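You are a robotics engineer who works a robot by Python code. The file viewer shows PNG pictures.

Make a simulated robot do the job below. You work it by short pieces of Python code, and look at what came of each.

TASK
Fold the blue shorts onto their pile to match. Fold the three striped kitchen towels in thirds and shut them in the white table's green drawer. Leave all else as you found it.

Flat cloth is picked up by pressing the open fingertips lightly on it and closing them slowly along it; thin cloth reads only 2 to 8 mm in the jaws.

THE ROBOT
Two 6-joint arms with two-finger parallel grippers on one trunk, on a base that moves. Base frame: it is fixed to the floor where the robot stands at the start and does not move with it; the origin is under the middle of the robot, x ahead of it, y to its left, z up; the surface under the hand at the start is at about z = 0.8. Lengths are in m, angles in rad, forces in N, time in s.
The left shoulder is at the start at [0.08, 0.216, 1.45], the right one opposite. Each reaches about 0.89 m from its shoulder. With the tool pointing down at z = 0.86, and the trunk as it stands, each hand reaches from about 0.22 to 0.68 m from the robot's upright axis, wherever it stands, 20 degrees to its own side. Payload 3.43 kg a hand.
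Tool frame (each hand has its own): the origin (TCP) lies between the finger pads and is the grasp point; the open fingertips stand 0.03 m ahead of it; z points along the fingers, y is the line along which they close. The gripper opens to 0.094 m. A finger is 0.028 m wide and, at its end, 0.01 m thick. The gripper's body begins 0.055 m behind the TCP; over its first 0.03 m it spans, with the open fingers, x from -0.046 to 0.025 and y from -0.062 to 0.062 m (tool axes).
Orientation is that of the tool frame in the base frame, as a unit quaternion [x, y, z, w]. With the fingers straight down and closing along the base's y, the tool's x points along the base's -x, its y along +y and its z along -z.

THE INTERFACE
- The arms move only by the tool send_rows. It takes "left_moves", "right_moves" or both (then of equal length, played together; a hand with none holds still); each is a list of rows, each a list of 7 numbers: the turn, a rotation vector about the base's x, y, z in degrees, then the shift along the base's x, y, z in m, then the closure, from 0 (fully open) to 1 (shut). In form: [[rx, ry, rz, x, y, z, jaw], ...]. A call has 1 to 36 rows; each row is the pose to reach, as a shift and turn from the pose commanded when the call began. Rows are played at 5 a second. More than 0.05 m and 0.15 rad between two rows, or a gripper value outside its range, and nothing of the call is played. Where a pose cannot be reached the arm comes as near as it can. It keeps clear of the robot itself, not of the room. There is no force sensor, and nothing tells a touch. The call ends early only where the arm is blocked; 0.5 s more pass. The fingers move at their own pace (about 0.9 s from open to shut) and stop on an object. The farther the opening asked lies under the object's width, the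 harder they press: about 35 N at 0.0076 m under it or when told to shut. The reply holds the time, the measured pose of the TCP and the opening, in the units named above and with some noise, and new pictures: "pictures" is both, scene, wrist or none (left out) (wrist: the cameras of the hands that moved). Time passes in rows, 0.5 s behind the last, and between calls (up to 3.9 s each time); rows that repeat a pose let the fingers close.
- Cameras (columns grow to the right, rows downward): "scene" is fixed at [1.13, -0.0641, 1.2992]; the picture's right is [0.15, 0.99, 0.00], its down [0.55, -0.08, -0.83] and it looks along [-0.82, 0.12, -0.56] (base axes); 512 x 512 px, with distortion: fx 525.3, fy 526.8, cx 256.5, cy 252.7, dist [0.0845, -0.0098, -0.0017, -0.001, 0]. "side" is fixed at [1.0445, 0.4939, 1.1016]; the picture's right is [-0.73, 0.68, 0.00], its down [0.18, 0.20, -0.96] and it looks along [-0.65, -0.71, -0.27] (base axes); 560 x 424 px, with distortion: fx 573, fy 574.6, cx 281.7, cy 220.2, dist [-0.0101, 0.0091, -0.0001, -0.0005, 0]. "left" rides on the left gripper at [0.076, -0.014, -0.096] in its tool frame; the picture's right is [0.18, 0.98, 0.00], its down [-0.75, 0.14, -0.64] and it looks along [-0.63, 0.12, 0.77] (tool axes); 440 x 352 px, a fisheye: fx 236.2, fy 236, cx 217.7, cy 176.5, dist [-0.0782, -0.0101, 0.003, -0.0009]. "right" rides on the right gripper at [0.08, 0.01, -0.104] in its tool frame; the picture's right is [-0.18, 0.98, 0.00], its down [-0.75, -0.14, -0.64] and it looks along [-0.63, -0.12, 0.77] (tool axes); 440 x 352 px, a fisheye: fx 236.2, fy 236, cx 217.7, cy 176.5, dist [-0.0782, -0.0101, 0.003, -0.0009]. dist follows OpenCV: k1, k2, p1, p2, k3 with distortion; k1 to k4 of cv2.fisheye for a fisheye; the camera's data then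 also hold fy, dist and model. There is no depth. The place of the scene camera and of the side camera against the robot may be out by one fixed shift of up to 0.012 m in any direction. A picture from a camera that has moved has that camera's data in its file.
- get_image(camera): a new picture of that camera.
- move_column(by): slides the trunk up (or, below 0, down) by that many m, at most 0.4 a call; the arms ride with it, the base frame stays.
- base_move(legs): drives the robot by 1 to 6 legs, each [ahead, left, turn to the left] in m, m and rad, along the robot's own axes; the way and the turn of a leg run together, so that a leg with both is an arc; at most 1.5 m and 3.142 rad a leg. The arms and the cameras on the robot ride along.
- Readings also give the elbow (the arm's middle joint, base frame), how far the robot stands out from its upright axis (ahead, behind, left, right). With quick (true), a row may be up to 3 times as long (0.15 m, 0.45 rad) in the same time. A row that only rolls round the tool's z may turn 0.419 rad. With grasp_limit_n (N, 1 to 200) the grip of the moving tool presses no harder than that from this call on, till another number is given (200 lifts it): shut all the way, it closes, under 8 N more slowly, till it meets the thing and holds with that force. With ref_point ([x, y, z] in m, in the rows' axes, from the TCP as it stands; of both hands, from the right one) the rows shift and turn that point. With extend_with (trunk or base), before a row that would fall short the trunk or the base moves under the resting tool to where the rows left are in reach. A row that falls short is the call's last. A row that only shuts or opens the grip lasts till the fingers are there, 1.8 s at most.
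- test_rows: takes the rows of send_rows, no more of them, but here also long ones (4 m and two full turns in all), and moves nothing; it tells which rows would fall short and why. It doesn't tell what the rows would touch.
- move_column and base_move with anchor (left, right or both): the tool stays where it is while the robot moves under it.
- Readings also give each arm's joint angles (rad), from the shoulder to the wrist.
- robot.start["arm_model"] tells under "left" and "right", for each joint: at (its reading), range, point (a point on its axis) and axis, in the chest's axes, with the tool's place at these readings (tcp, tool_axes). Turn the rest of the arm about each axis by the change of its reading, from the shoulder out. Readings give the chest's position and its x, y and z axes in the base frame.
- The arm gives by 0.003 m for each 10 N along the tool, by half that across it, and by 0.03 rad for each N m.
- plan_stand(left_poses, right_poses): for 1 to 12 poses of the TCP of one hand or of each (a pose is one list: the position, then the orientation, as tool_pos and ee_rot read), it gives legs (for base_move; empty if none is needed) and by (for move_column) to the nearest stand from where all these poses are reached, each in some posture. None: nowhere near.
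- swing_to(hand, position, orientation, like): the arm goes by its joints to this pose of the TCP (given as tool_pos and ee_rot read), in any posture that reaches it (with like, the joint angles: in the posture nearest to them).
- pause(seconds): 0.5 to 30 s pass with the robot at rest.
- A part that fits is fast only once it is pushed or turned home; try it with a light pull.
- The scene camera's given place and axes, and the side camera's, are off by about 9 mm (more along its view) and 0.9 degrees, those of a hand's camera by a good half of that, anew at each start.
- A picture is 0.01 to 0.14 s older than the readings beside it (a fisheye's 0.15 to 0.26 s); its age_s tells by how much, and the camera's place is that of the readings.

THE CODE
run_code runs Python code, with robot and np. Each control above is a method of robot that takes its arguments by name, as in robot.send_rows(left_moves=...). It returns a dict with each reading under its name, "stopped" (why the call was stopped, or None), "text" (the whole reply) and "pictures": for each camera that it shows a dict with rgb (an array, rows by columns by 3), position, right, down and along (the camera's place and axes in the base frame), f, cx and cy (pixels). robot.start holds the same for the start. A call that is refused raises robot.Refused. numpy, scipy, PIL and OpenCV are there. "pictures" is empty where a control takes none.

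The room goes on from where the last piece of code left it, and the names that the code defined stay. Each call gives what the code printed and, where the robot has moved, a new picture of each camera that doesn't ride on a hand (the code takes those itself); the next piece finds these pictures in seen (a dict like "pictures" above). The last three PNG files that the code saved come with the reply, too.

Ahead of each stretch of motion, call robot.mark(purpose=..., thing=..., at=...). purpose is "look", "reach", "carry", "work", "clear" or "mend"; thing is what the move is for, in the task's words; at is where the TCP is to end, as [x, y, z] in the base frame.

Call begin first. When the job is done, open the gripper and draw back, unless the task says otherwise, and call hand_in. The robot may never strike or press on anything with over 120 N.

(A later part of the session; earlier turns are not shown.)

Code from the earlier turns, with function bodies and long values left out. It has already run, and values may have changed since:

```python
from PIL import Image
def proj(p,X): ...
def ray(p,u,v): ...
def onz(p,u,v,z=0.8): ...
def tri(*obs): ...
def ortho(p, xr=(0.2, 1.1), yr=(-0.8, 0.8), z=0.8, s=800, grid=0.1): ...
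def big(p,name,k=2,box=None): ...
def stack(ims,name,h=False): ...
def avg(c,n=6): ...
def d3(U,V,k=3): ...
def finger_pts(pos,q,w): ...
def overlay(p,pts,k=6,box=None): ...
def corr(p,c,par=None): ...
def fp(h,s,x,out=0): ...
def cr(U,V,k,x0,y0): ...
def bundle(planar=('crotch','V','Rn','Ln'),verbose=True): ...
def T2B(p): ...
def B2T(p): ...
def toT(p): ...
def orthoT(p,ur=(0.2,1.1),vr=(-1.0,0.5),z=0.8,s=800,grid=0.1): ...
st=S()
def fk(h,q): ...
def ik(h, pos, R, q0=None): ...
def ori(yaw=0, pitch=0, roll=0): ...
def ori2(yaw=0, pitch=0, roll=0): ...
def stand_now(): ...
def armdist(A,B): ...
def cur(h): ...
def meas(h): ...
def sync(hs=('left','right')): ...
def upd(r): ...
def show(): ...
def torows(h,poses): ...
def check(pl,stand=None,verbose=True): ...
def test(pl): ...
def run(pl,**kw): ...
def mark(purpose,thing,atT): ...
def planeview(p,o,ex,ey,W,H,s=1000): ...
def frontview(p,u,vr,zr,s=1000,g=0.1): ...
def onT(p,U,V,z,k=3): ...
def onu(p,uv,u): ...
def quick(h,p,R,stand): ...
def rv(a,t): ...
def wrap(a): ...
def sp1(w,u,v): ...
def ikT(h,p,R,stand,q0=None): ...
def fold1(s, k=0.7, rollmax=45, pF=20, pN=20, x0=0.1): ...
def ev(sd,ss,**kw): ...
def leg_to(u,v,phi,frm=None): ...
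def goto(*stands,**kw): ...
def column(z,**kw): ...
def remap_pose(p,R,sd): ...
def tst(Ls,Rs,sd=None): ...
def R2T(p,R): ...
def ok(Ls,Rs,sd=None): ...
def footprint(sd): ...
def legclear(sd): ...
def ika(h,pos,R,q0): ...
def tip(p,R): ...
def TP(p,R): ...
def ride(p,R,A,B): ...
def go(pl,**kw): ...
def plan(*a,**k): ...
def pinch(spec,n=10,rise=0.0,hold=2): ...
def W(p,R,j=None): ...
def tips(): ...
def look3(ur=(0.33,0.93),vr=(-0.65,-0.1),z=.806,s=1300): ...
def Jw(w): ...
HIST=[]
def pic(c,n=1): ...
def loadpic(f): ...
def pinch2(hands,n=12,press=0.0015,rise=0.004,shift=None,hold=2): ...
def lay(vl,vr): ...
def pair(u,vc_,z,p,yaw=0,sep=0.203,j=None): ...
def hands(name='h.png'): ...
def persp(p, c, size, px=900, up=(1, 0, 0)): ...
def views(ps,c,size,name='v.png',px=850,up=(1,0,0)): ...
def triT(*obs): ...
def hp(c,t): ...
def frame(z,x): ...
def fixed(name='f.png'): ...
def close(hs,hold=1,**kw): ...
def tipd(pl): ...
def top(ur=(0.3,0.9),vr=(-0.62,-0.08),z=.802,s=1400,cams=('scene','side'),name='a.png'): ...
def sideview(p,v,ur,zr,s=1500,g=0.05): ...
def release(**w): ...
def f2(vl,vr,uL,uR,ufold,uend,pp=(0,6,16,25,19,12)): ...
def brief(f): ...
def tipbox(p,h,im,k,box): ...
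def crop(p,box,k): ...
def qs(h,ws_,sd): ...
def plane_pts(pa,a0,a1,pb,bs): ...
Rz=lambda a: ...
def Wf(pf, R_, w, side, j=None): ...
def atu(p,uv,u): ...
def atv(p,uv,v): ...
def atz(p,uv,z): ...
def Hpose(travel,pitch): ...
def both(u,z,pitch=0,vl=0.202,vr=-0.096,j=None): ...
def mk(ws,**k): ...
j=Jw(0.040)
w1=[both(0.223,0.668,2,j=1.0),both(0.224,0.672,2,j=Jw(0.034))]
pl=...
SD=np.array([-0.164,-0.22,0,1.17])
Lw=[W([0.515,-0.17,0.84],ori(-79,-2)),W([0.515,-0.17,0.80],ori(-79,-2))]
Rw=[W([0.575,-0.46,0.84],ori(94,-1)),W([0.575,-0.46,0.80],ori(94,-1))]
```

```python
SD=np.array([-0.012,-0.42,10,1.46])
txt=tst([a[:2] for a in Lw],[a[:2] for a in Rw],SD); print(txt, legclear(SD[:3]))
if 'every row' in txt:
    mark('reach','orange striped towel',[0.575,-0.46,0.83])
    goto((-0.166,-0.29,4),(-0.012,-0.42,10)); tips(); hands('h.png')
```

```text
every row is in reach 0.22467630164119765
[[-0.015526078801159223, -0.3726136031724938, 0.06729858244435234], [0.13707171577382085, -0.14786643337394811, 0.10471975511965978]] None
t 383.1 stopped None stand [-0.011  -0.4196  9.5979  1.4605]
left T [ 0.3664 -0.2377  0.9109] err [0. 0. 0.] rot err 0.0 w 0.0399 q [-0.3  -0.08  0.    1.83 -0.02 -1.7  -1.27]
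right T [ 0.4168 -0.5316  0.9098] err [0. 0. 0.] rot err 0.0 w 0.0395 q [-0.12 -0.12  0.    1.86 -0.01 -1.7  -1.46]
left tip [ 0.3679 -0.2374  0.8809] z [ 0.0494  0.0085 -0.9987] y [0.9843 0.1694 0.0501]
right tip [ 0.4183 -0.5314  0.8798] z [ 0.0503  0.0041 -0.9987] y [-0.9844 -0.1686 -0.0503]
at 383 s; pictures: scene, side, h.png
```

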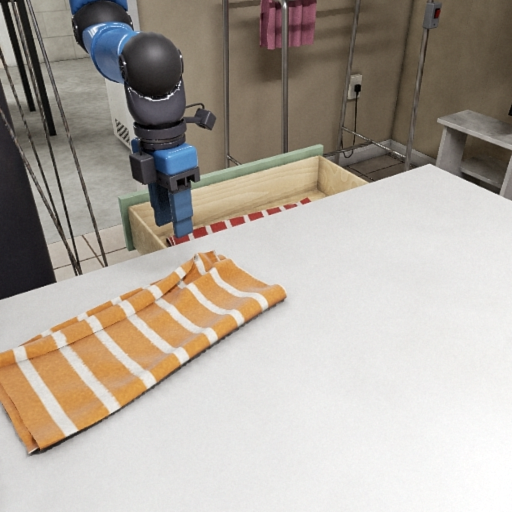

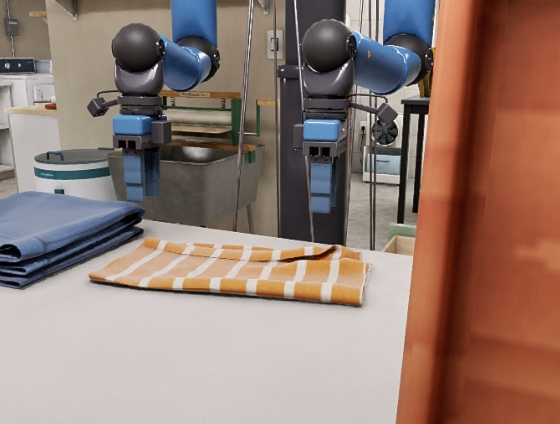

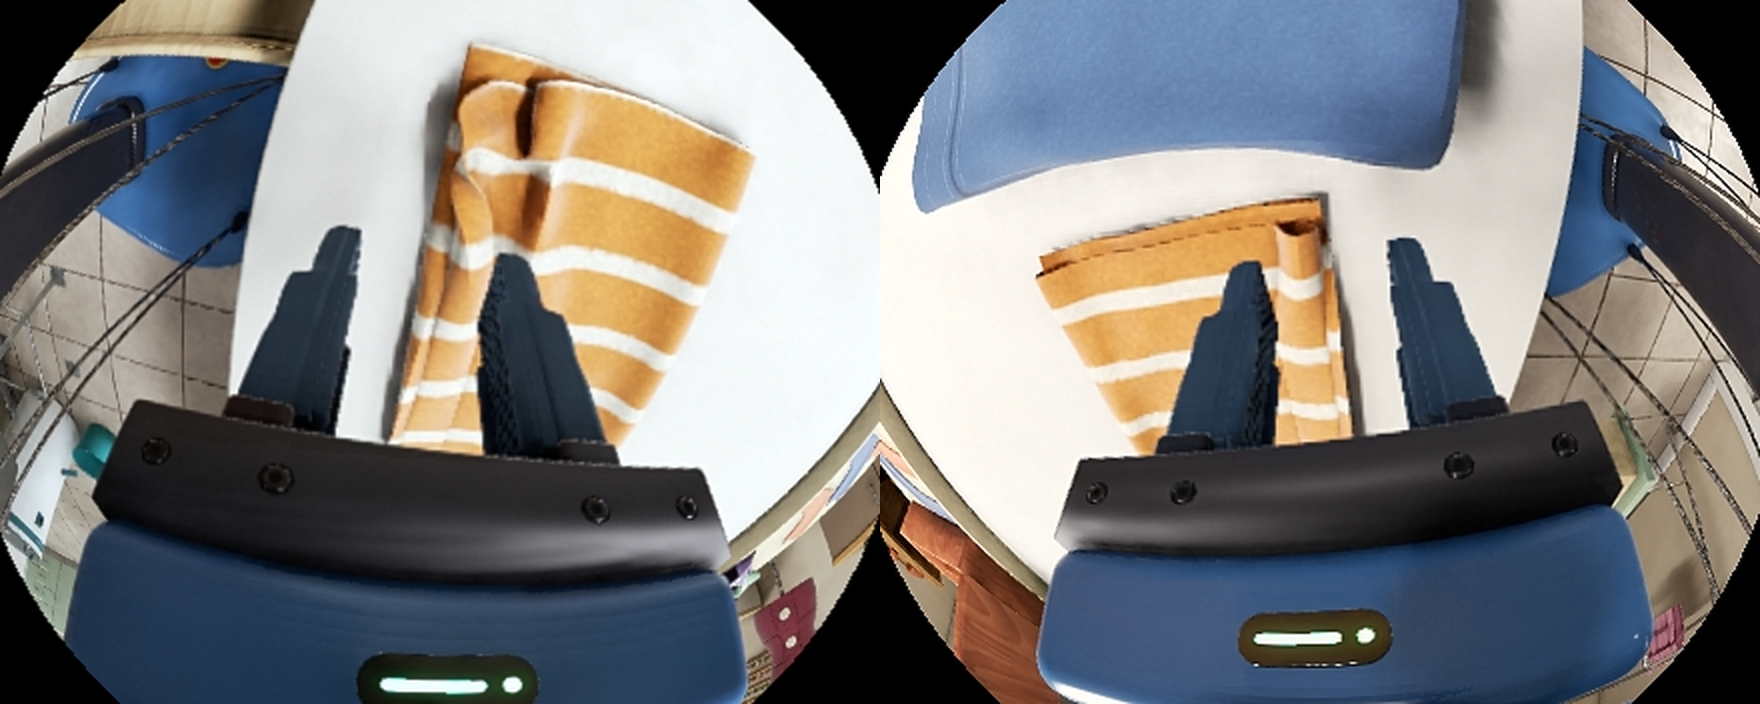

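```python
def logo(p):
    im=p['rgb'].astype(float); sub=im[285:345,170:275]; g=sub[...,1]
    m=(sub[...,1]>215)&(sub[...,0]>170)&(sub[...,2]>170)
    from scipy import ndimage as ni
    lab,n=ni.label(m); out=[]
    for i in range(1,n+1):
        ys,xs=np.where(lab==i)
        if 12<len(ys)<500: out.append((round(xs.mean()+170,1),round(ys.mean()+285,1),len(ys)))
    return out
print(HIST[-1].keys())
last=None
for p in HIST:
    if p['rgb'].shape[:2]==(352,440):
        nm=p.get('name',p.get('cam'))
        l=logo(p)
        if p['t']!=last or True:
            if len(l)>=2 and l[0][1]<330: print(p['t'],nm,l[:3])
        last=p['t']
```

```text
dict_keys(['position', 'right', 'down', 'along', 'f', 'cx', 'cy', 'fy', 'dist', 'model', 'age_s', 'rgb', 'raw', 'cam', 't'])
54.7 right [(np.float64(238.0), np.float64(320.4), 41), (np.float64(204.6), np.float64(321.4), 202)]
61.6 right [(np.float64(240.5), np.float64(317.8), 42), (np.float64(207.6), np.float64(319.2), 205)]
63.7 right [(np.float64(234.3), np.float64(322.5), 39), (np.float64(202.1), np.float64(323.3), 196)]
70.8 right [(np.float64(230.6), np.float64(326.9), 40), (np.float64(198.3), np.float64(327.5), 182)]
70.8 right [(np.float64(230.6), np.float64(326.9), 40), (np.float64(198.3), np.float64(327.5), 182)]
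75.6 right [(np.float64(235.1), np.float64(322.4), 39), (np.float64(202.7), np.float64(323.2), 184)]
79.0 right [(np.float64(250.3), np.float64(308.4), 42), (np.float64(216.7), np.float64(310.6), 210)]
83.4 right [(np.float64(233.1), np.float64(325.5), 37), (np.float64(199.9), np.float64(326.1), 183)]
83.4 right [(np.float64(233.0), np.float64(325.5), 38), (np.float64(200.4), np.float64(326.0), 194)]
89.0 right [(np.float64(237.2), np.float64(321.3), 38), (np.float64(204.5), np.float64(322.2), 187)]
91.6 right [(np.float64(238.8), np.float64(320.4), 37), (np.float64(206.1), np.float64(321.6), 187)]
98.6 right [(np.float64(230.6), np.float64(326.0), 42), (np.float64(199.3), np.float64(326.7), 185)]
174.2 right [(np.float64(239.7), np.float64(318.7), 45), (np.float64(206.6), np.float64(320.0), 207)]
174.2 right [(np.float64(239.5), np.float64(318.8), 40), (np.float64(206.6), np.float64(320.0), 203)]
195.8 right [(np.float64(239.4), np.float64(317.3), 41), (np.float64(207.2), np.float64(318.8), 214)]
198.3 right [(np.float64(240.3), np.float64(316.9), 37), (np.float64(208.2), np.float64(318.5), 194)]
200.6 right [(np.float64(247.9), np.float64(311.9), 37), (np.float64(214.7), np.float64(313.9), 201)]
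205.6 right [(np.float64(247.4), np.float64(312.0), 40), (np.float64(214.7), np.float64(314.0), 198)]
211.0 right [(np.float64(238.0), np.float64(317.2), 40), (np.float64(206.3), np.float64(318.6), 205)]
211.0 right [(np.float64(238.0), np.float64(317.2), 41), (np.float64(206.3), np.float64(318.6), 208)]
213.6 right [(np.float64(234.8), np.float64(321.0), 42), (np.float64(202.4), np.float64(322.0), 199)]
213.6 right [(np.float64(234.8), np.float64(321.0), 41), (np.float64(202.4), np.float64(322.0), 197)]
217.3 right [(np.float64(238.0), np.float64(319.0), 39), (np.float64(205.4), np.float64(320.1), 199)]
220.3 right [(np.float64(239.2), np.float64(318.0), 41), (np.float64(206.2), np.float64(319.5), 218)]
222.3 right [(np.float64(235.0), np.float64(321.2), 37), (np.float64(202.5), np.float64(322.0), 197)]
222.3 right [(np.float64(235.0), np.float64(321.2), 37), (np.float64(202.5), np.float64(322.0), 197)]
225.7 right [(np.float64(234.4), np.float64(319.1), 42), (np.float64(202.1), np.float64(320.1), 194)]
233.6 right [(np.float64(239.6), np.float64(316.5), 46), (np.float64(206.4), np.float64(317.9), 218)]
233.6 right [(np.float64(239.6), np.float64(316.5), 45), (np.float64(206.1), np.float64(318.0), 214)]
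236.1 right [(np.float64(247.3), np.float64(309.5), 39), (np.float64(212.9), np.float64(311.5), 224)]
236.1 right [(np.float64(247.1), np.float64(309.4), 41), (np.float64(212.7), np.float64(311.5), 231)]
243.0 right [(np.float64(246.8), np.float64(309.7), 40), (np.float64(212.7), np.float64(311.7), 227)]
243.0 right [(np.float64(247.1), np.float64(309.7), 37), (np.float64(212.7), np.float64(311.7), 220)]
250.7 right [(np.float64(244.7), np.float64(309.2), 39), (np.float64(212.8), np.float64(311.0), 204)]
250.7 right [(np.float64(244.6), np.float64(309.2), 38), (np.float64(213.1), np.float64(311.0), 194)]
250.7 right [(np.float64(244.6), np.float64(309.2), 38), (np.float64(213.2), np.float64(310.9), 197)]
250.7 right [(np.float64(244.6), np.float64(309.2), 38), (np.float64(213.1), np.float64(311.0), 194)]
277.4 right [(np.float64(240.5), np.float64(314.0), 38), (np.float64(207.5), np.float64(315.6), 183)]
277.4 right [(np.float64(240.5), np.float64(314.2), 40), (np.float64(207.5), np.float64(315.7), 185)]
281.4 right [(np.float64(251.4), np.float64(305.6), 37), (np.float64(217.9), np.float64(308.0), 185)]
288.5 right [(np.float64(235.9), np.float64(317.3), 38), (np.float64(203.9), np.float64(318.5), 170)]
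288.5 right [(np.float64(235.9), np.float64(317.4), 37), (np.float64(203.9), np.float64(318.5), 170)]
291.6 right [(np.float64(246.2), np.float64(308.6), 35), (np.float64(213.0), np.float64(310.4), 189)]
293.7 right [(np.float64(248.2), np.float64(306.6), 38), (np.float64(214.7), np.float64(308.6), 198)]
295.3 right [(np.float64(248.2), np.float64(307.2), 36), (np.float64(214.5), np.float64(309.3), 179)]
301.1 right [(np.float64(248.4), np.float64(307.2), 38), (np.float64(215.1), np.float64(309.2), 198)]
302.8 right [(np.float64(251.4), np.float64(305.1), 36), (np.float64(217.1), np.float64(307.4), 187)]
312.7 right [(np.float64(250.7), np.float64(305.7), 40), (np.float64(217.3), np.float64(307.9), 186)]
312.7 right [(np.float64(250.6), np.float64(305.7), 42), (np.float64(217.3), np.float64(307.9), 190), (np.float64(174.8), np.float64(343.7), 15)]
315.0 right [(np.float64(247.6), np.float64(307.9), 38), (np.float64(214.6), np.float64(309.8), 194)]
320.7 right [(np.float64(247.7), np.float64(307.6), 38), (np.float64(214.6), np.float64(309.8), 198)]
320.7 right [(np.float64(247.7), np.float64(307.6), 38), (np.float64(214.6), np.float64(309.8), 192)]
325.6 right [(np.float64(237.1), np.float64(313.4), 33), (np.float64(205.3), np.float64(314.8), 185)]
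328.2 right [(np.float64(232.0), np.float64(320.1), 36), (np.float64(200.2), np.float64(320.9), 193)]
333.0 right [(np.float64(244.5), np.float64(303.7), 38), (np.float64(211.6), np.float64(305.8), 202)]
333.0 right [(np.float64(244.4), np.float64(303.7), 39), (np.float64(211.6), np.float64(305.8), 202)]
339.8 right [(np.float64(248.3), np.float64(299.3), 43), (np.float64(215.1), np.float64(301.8), 210)]
343.5 right [(np.float64(247.4), np.float64(303.2), 43), (np.float64(212.9), np.float64(305.6), 224)]
352.3 right [(np.float64(233.7), np.float64(318.7), 37), (np.float64(201.9), np.float64(319.9), 194)]
354.4 right [(np.float64(248.1), np.float64(307.2), 38), (np.float64(214.4), np.float64(309.3), 181)]
354.9 right [(np.float64(248.5), np.float64(306.9), 44), (np.float64(215.0), np.float64(309.0), 209)]
354.9 right [(np.float64(248.4), np.float64(306.8), 41), (np.float64(215.3), np.float64(308.9), 205)]
361.7 right [(np.float64(244.5), np.float64(310.2), 39), (np.float64(211.6), np.float64(312.2), 185)]
361.7 right [(np.float64(244.5), np.float64(310.2), 39), (np.float64(211.6), np.float64(312.2), 187)]
364.9 right [(np.float64(246.8), np.float64(310.4), 35), (np.float64(213.4), np.float64(312.3), 178)]
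364.9 right [(np.float64(246.7), np.float64(310.5), 38), (np.float64(213.2), np.float64(312.4), 202)]
370.7 right [(np.float64(245.3), np.float64(309.1), 45), (np.float64(211.7), np.float64(310.9), 224)]
375.2 right [(np.float64(252.3), np.float64(302.2), 44), (np.float64(218.2), np.float64(304.7), 220), (np.float64(189.0), np.float64(343.0), 21)]
375.2 right [(np.float64(252.4), np.float64(302.1), 43), (np.float64(217.9), np.float64(304.7), 216), (np.float64(189.5), np.float64(343.0), 18)]
378.5 right [(np.float64(240.4), np.float64(314.0), 38), (np.float64(207.4), np.float64(315.5), 185)]
383.1 right [(np.float64(242.4), np.float64(317.2), 44), (np.float64(209.0), np.float64(318.8), 217)]
at 383 s; pictures: none, as the robot has not moved
```

```python
a=pic('left',3); b=pic('right',3)
stack([orthoT(a,(0.32,0.66),(-0.36,-0.08),0.806,2400,0.02),orthoT(b,(0.32,0.66),(-0.58,-0.30),0.806,2400,0.02)],'o.png',True)
```

```text
at 383 s; pictures: o.png
```

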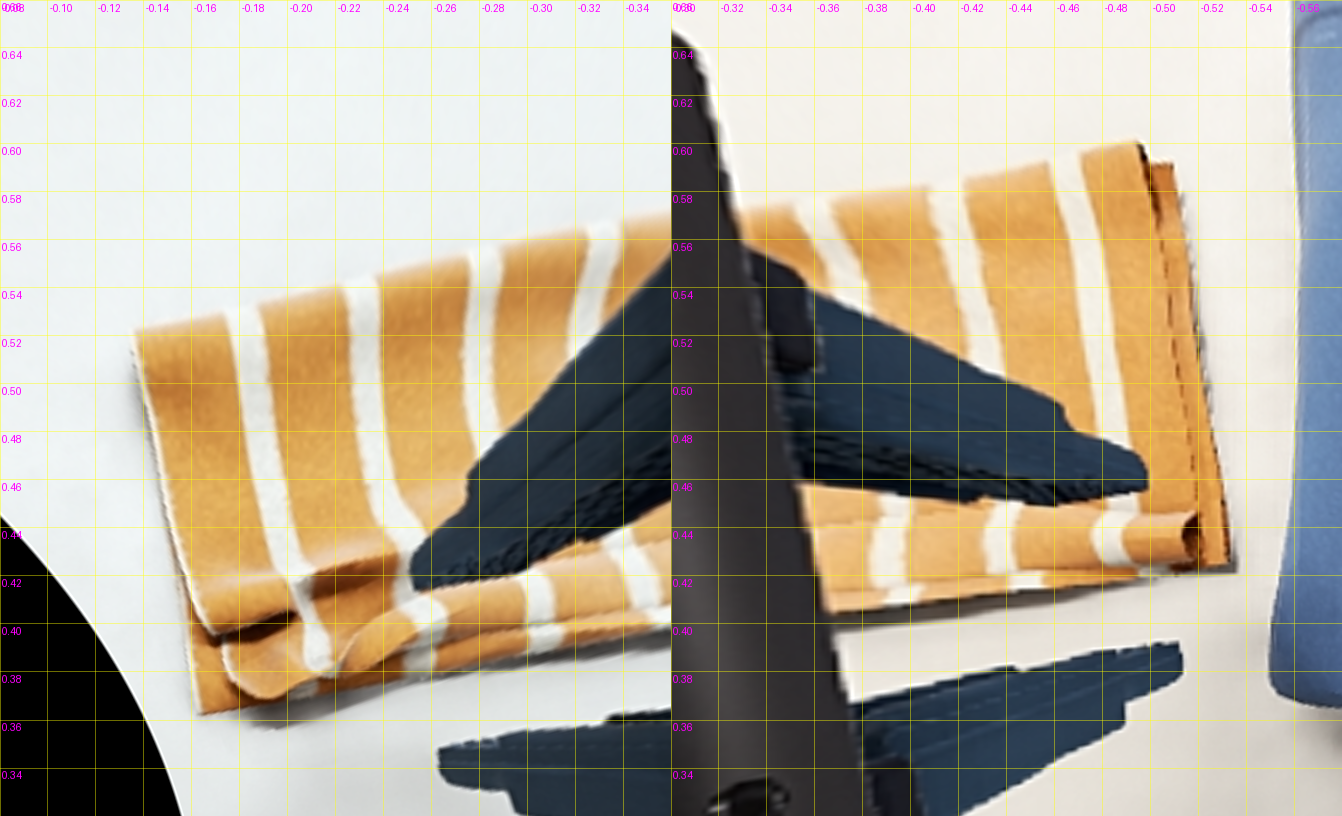

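```python
RL=ori(-78,-2); RR=ori(98,-1.5)
tl=np.array([0.514,-0.178,0.832]); tr=np.array([0.576,-0.465,0.828])
pl=plan(L=[W(tl+[-0.02,-0.008,0.025],RL),W(tl,RL)],R=[W(tr+[-0.02,-0.008,0.025],RR),W(tr,RR)],v=[0.2,0.12])
if go(pl):
    tips(); a=pic('left',3); b=pic('right',3)
    stack([Image.fromarray(a['rgb']).crop((110,30,330,220)).resize((880,760),Image.BICUBIC),Image.fromarray(b['rgb']).crop((110,30,330,220)).resize((880,760),Image.BICUBIC)],'h.png',True)
    stack([orthoT(a,(0.44,0.62),(-0.26,-0.10),0.806,4000,0.02),orthoT(b,(0.48,0.66),(-0.55,-0.39),0.806,4000,0.02)],'o.png',True); print(logo(b))
    fixed('f.png')
```

```text
every row is in reach
t 385.2 stopped None stand [-0.0113 -0.4193  9.5979  1.4605]
left T [ 0.5136 -0.1767  0.8627] err [-0.0015  0.0013  0.0007] rot err 0.4 w 0.0399 q [-0.13  0.41  0.    1.04 -0.   -1.48 -1.4 ]
right T [ 0.575  -0.4639  0.8585] err [-0.0017  0.0011  0.0005] rot err 0.3 w 0.0395 q [-0.14  0.46  0.    0.95  0.   -1.43 -1.4 ]
left tip [ 0.5127 -0.1767  0.8327] z [-0.0297  0.0015 -0.9996] y [ 0.9784  0.2048 -0.0288]
right tip [ 0.5744 -0.464   0.8285] z [-0.0216 -0.0015 -0.9998] y [-0.9896 -0.1422  0.0216]
[(np.float64(249.8), np.float64(312.0), 44), (np.float64(216.0), np.float64(314.1), 208)]
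at 385 s; pictures: scene, side, h.png, o.png, f.png
```

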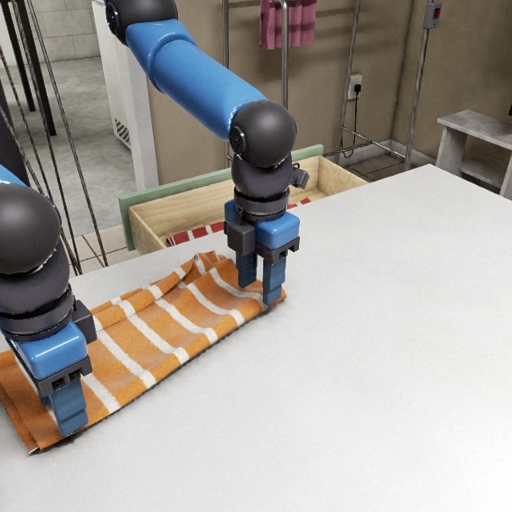

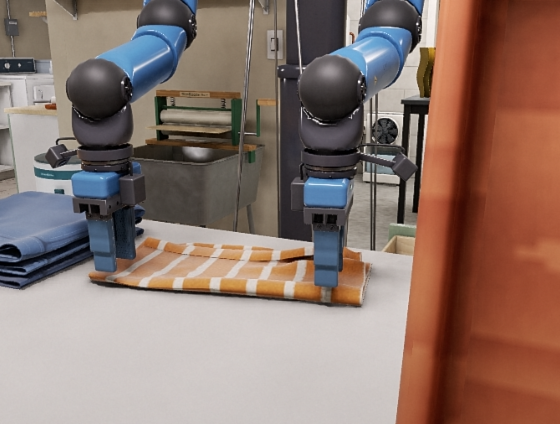

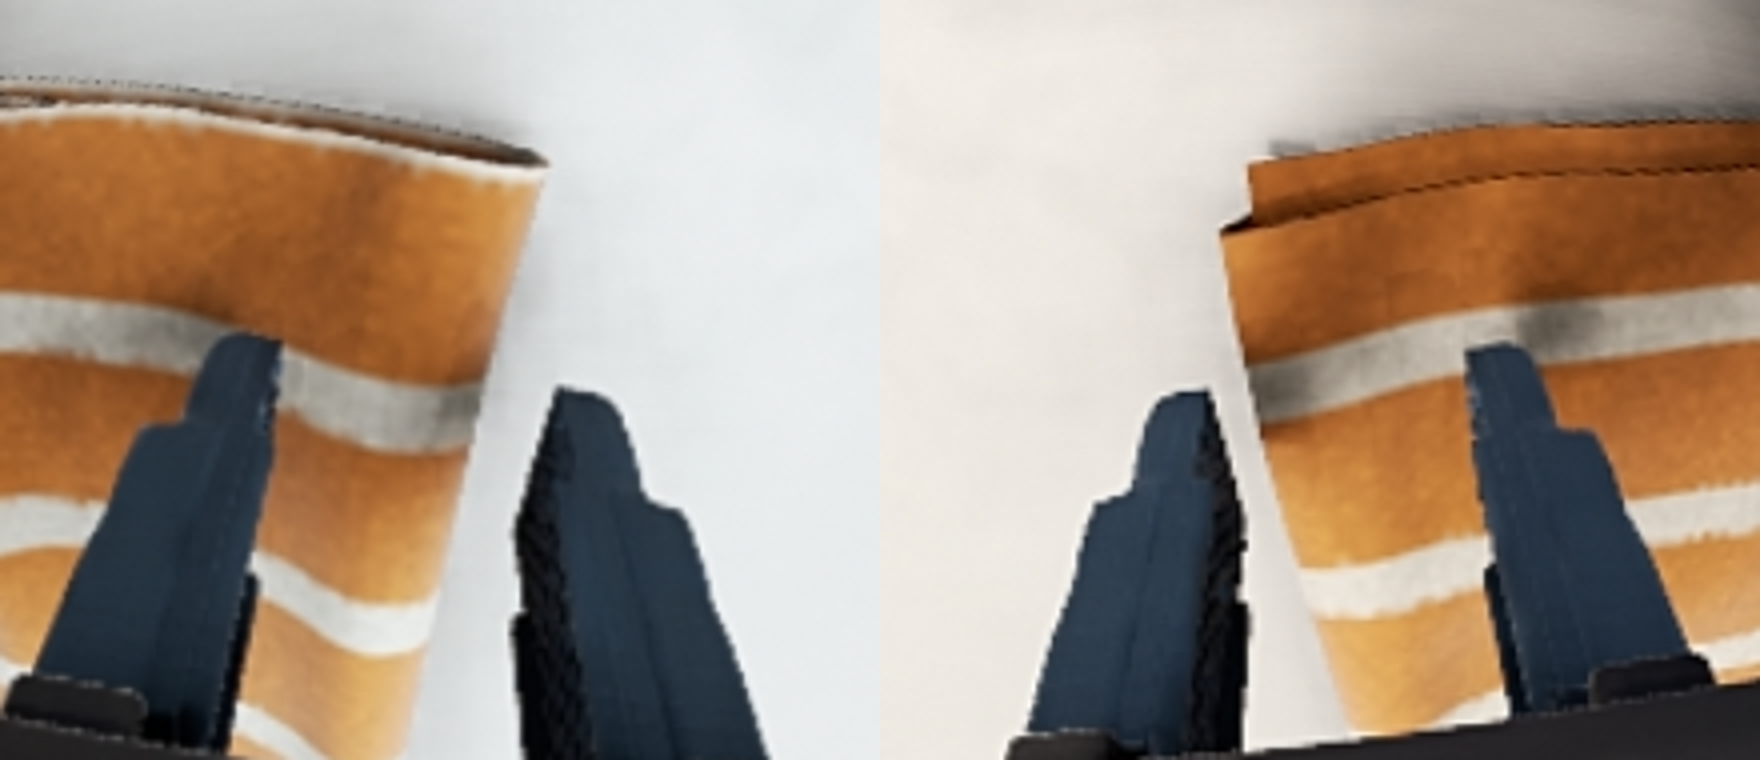

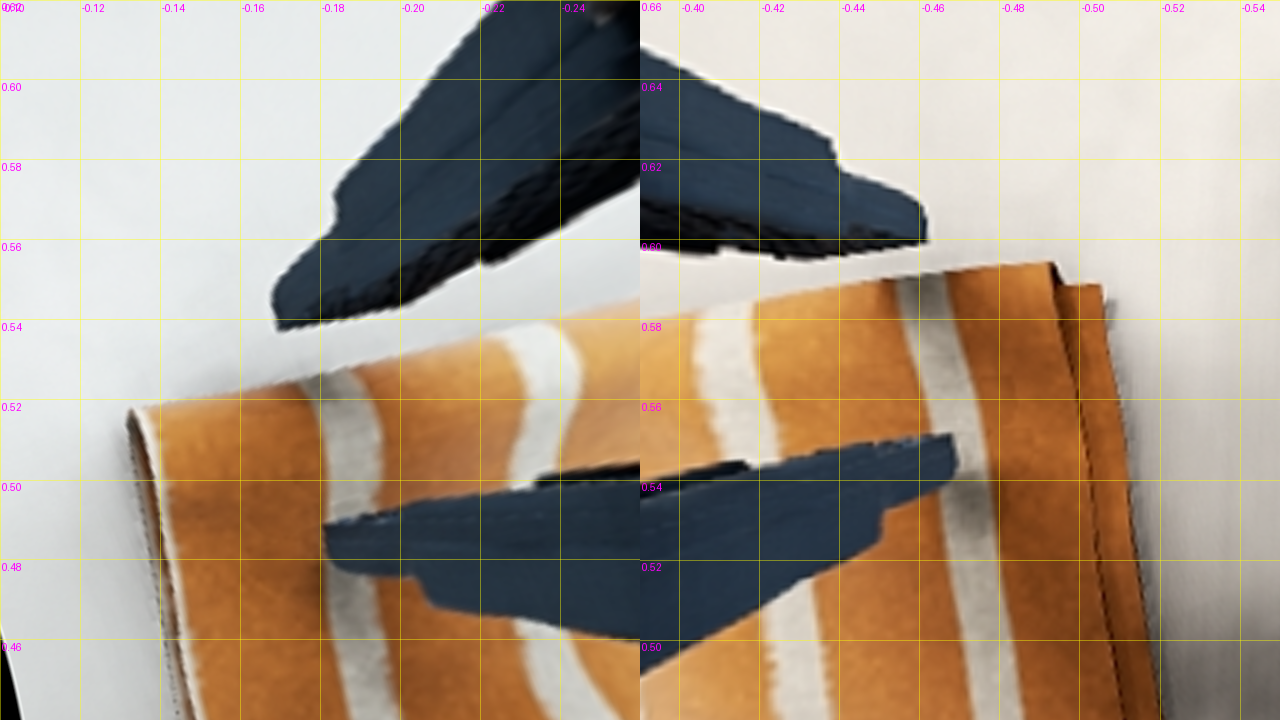

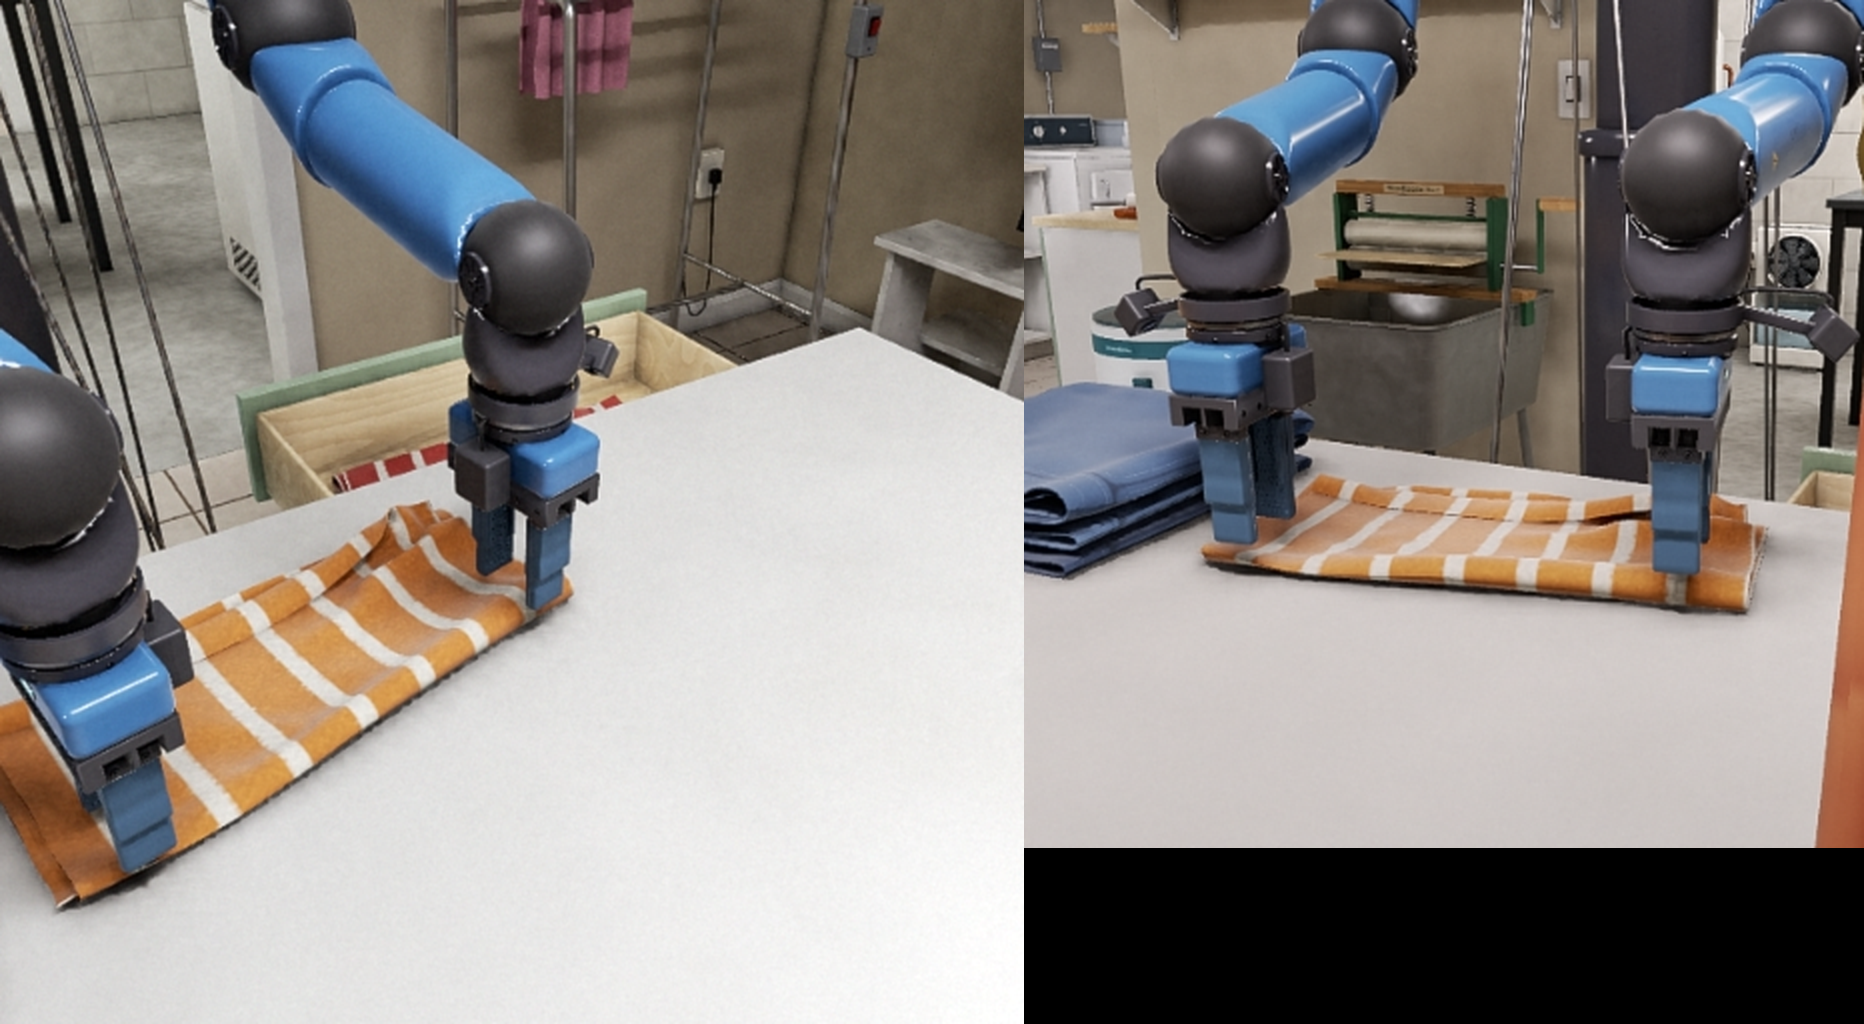

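```python
def pinchrows(spec,w0,n=10,hold=2,rise=0.003,v=0.06):
    pl=plan(**{('L' if h=='left' else 'R'):[W(t_,R_)] for h,(t_,R_) in spec.items()},v=v,smooth=0.1)
    for h,(t_,R_) in spec.items():
        p=tip(np.array(t_),R_); j0=st.jaw[h]; rows=[(p,R_,j0)]
        for i in range(1,n+1+hold):
            s=min(1,i/n); rows.append((p+[0,0,rise*np.clip((i-n+1)/(hold+1),0,1)],R_,j0+(1-j0)*s))
        pl[h]=pl[h]+rows
    return pl
pl=pinchrows({'left':([0.512,-0.177,0.8010],ori(-78,-2.5)),'right':([0.574,-0.464,0.8008],ori(98,-2))},0.04)
if go(pl):
    tips(); a=pic('left',3); b=pic('right',3)
    stack([Image.fromarray(a['rgb']).crop((160,70,270,170)).resize((880,800),Image.BICUBIC),Image.fromarray(b['rgb']).crop((170,60,280,160)).resize((880,800),Image.BICUBIC)],'h.png',True)
```

```text
every row is in reach
t 391.1 stopped None stand [-0.0113 -0.4193  9.5979  1.4604]
left T [ 0.5126 -0.1757  0.8358] err [-0.0007  0.0013  0.0018] rot err 0.5 w 0.0091 q [-0.13  0.44  0.    0.9  -0.   -1.38 -1.4 ]
right T [ 0.5742 -0.4625  0.8354] err [-0.0008  0.0015  0.0016] rot err 0.2 w 0.0114 q [-0.15  0.5   0.    0.8   0.01 -1.34 -1.4 ]
left tip [ 0.5115 -0.1756  0.8058] z [-0.0353  0.002  -0.9994] y [ 0.9782  0.2048 -0.0342]
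right tip [ 0.5732 -0.4626  0.8054] z [-0.0347 -0.004  -0.9994] y [-0.9895 -0.1404  0.035 ]
at 391 s; pictures: scene, side, h.png
```

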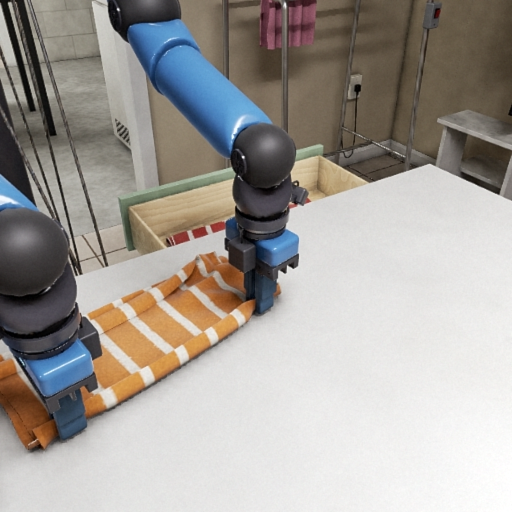

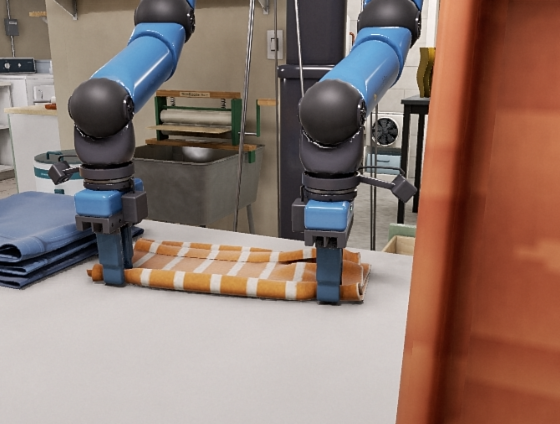

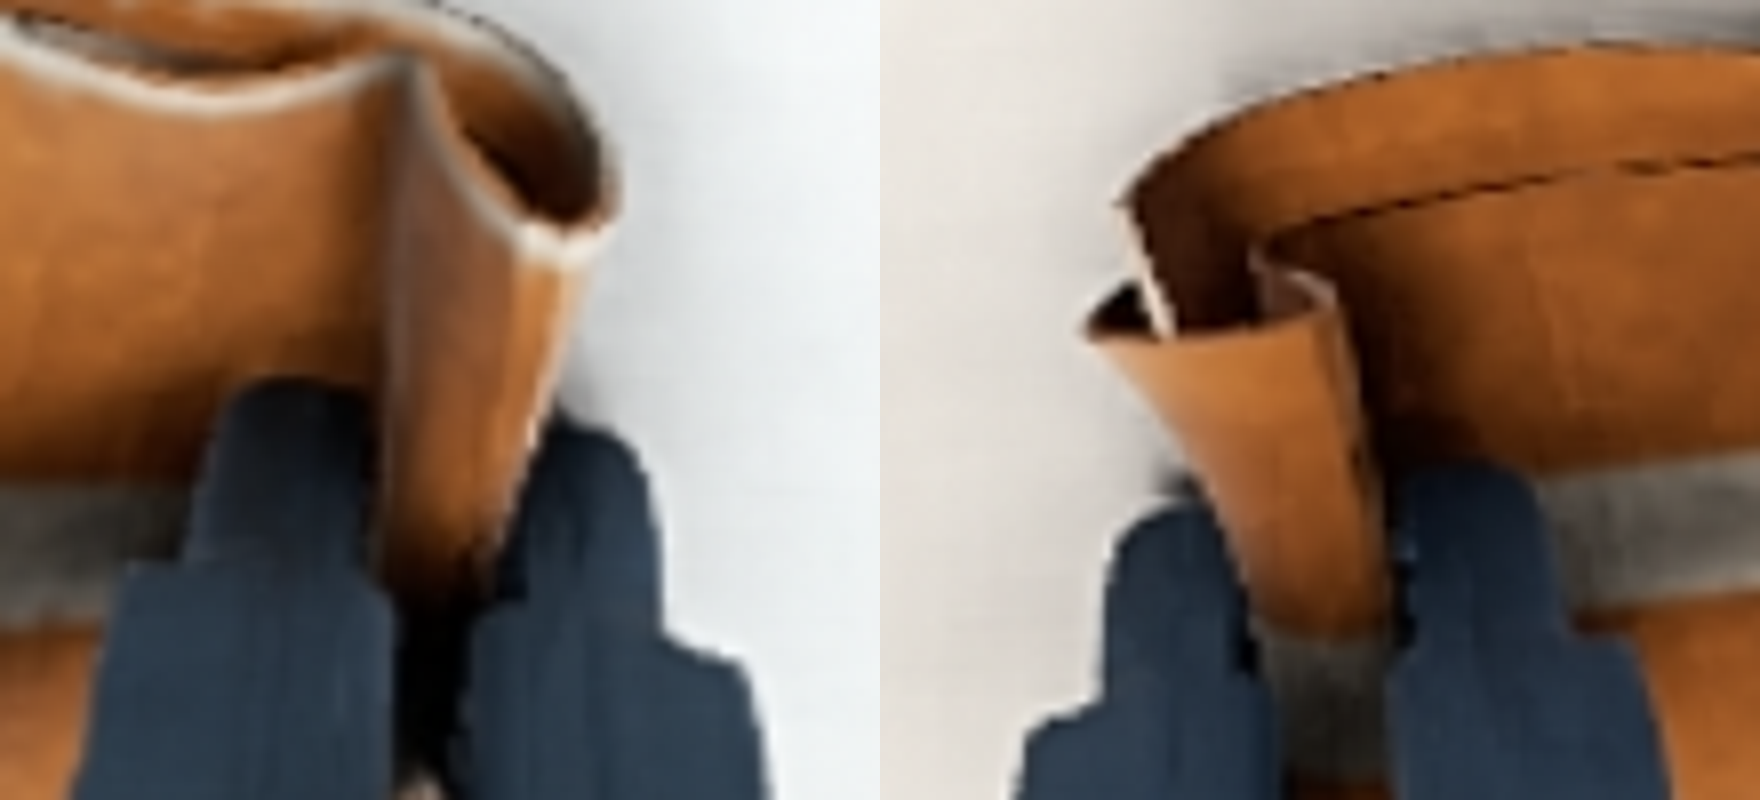

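```python
def rob(f,l,z,sd=None):
    sd=stand_now() if sd is None else sd; a=np.radians(sd[2])
    return np.array([sd[0]+f*np.cos(a)-l*np.sin(a), sd[1]+f*np.sin(a)+l*np.cos(a), z])
def bothr(f,z,pitch,hw=0.147,c=0.0,j=None):
    a=stand_now()[2]
    return W(rob(f,c+hw,z),Rz(a)*ori(-90,pitch),j), W(rob(f,c-hw,z),Rz(a)*ori(90,pitch),j)
mark('carry','orange striped towel',[0.22,-0.094,0.70])
pl=mk([bothr(0.555,0.85,-1,c=0.006),bothr(0.52,0.94,5,c=0.004),bothr(0.47,1.03,14)],v=[0.1,0.15,0.15]); print(tipd(pl))
if go(pl): tips(); hands('h.png'); fixed('f.png')
```

```text
[0.294 0.294 0.294 0.294 0.294 0.294 0.294 0.294 0.294 0.294 0.294 0.294]
every row is in reach
t 394.0 stopped None stand [-0.0113 -0.4193  9.5979  1.4605]
left T [ 0.4192 -0.1959  1.0596] err [-0.0013  0.0014  0.0005] rot err 0.2 w 0.0046 q [-0.2   0.07  0.    2.13 -0.05 -1.96 -1.4 ]
right T [ 0.4682 -0.4858  1.0599] err [-0.0013  0.0013  0.0008] rot err 0.1 w 0.0114 q [-0.21  0.07  0.    2.13 -0.06 -1.96 -1.39]
left tip [ 0.4263 -0.1946  1.0305] z [ 0.2368  0.043  -0.9706] y [0.9568 0.163  0.2407]
right tip [ 0.4753 -0.4846  1.0308] z [ 0.2377  0.0387 -0.9706] y [-0.9567 -0.1635 -0.2408]
at 395 s; pictures: scene, side, h.png, f.png
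```

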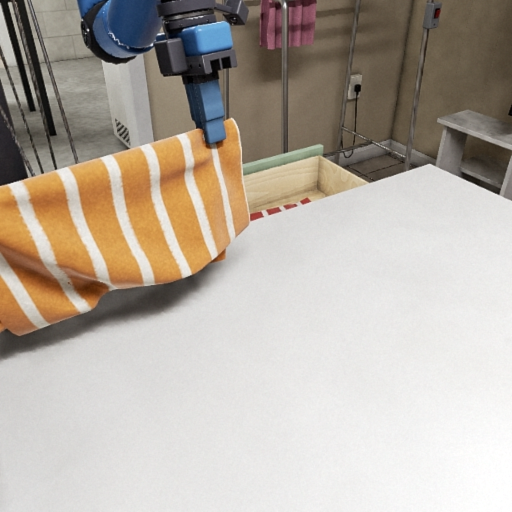

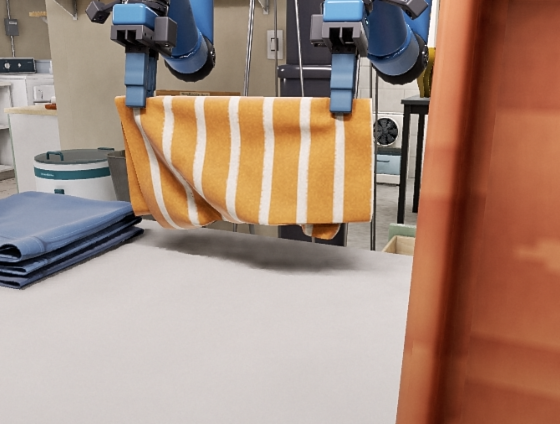

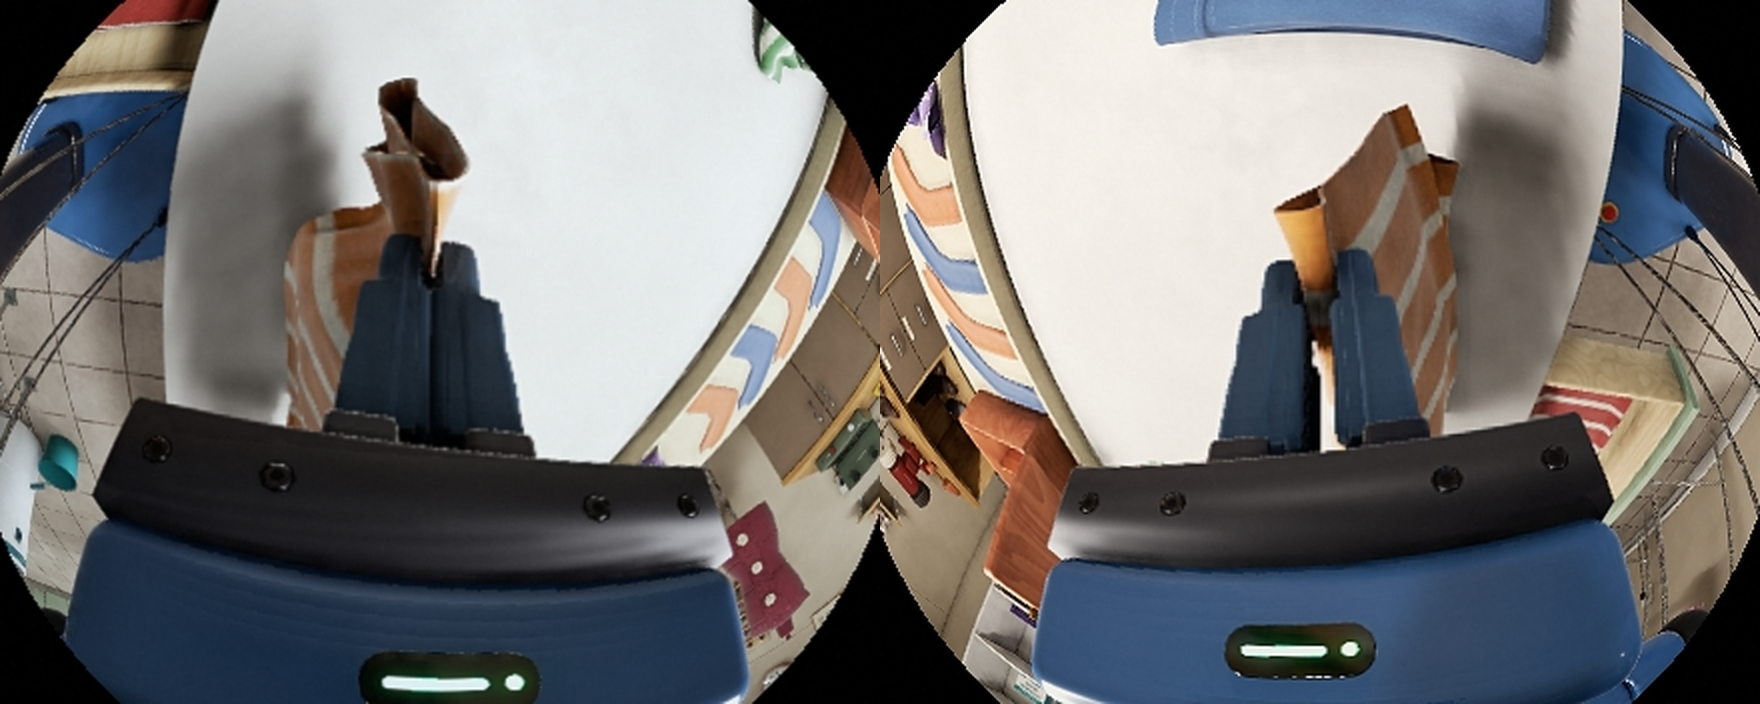

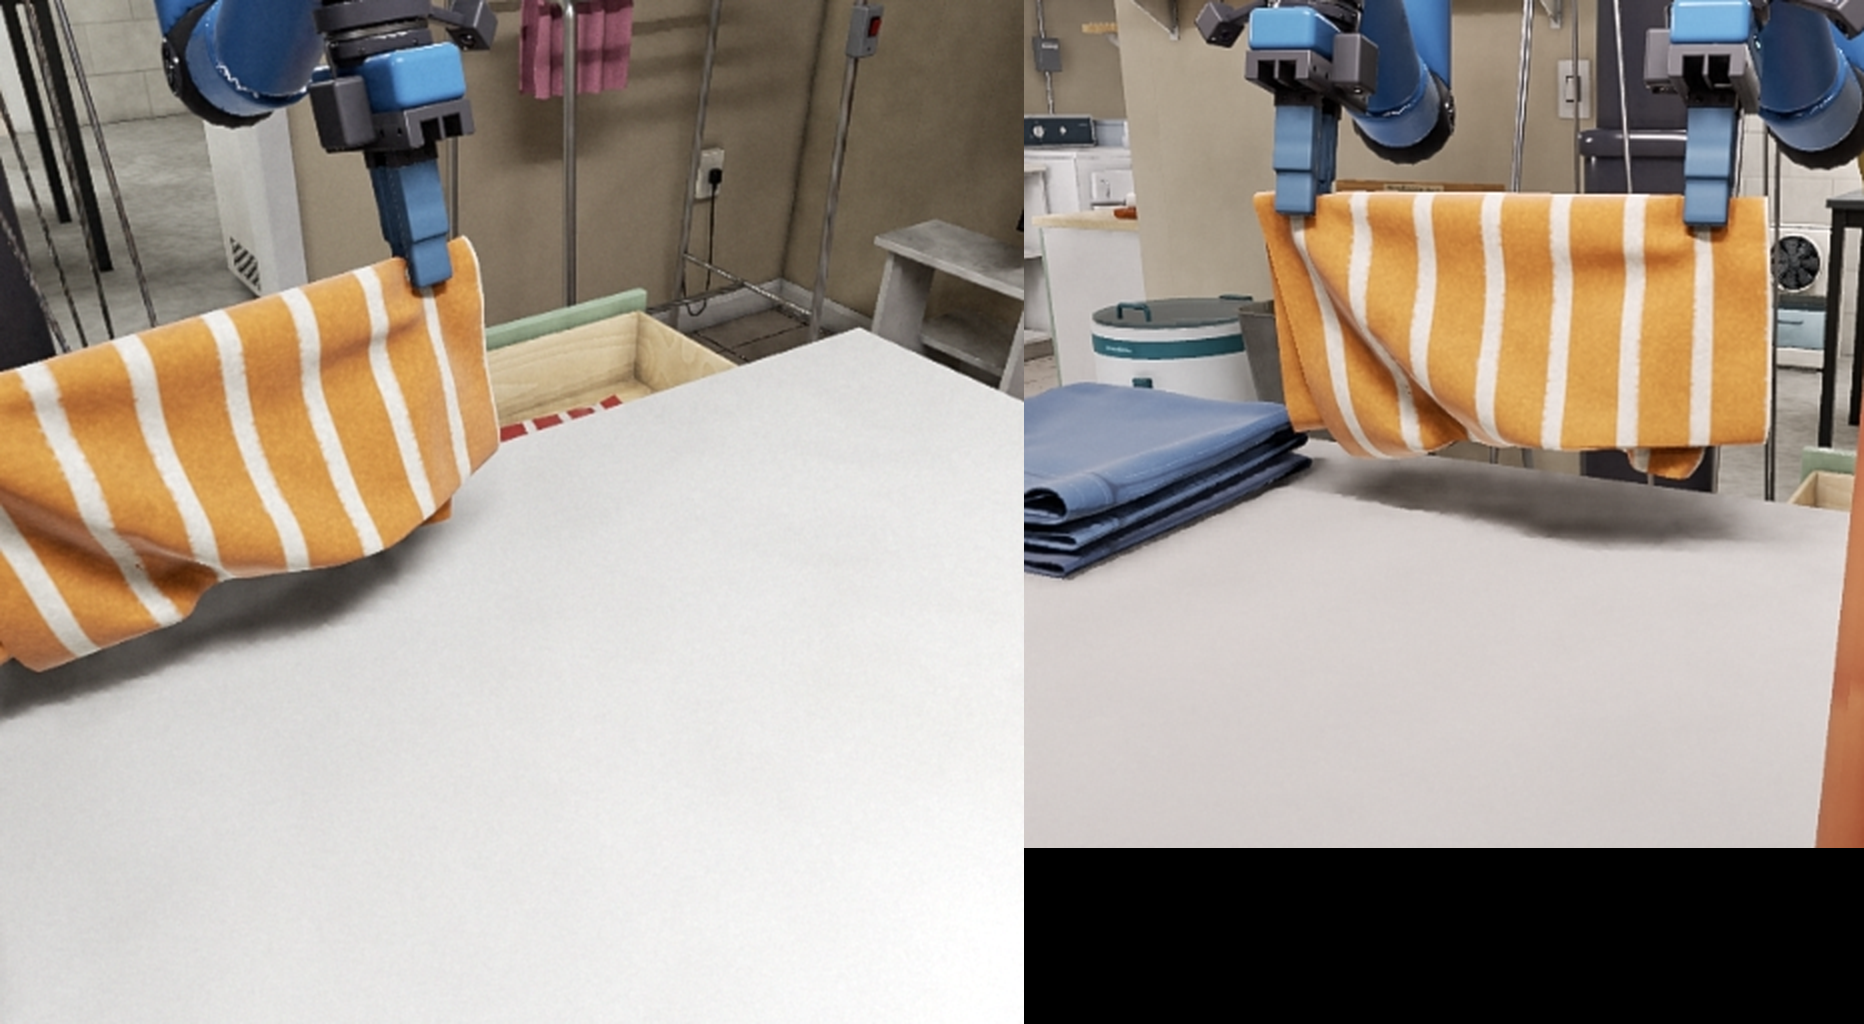

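```python
a=pic('left',4); b=pic('right',4); c=pic('scene',4); d=pic('side',4)
stack([Image.fromarray(a['rgb']).crop((120,25,280,225)).resize((800,1000),Image.BICUBIC),Image.fromarray(b['rgb']).crop((170,35,330,235)).resize((800,1000),Image.BICUBIC)],'h.png',True)
big(d,'s.png',5,(100,70,400,270)); big(c,'c.png',4,(0,100,280,360))
```

```text
at 395 s; pictures: h.png, s.png, c.png
```

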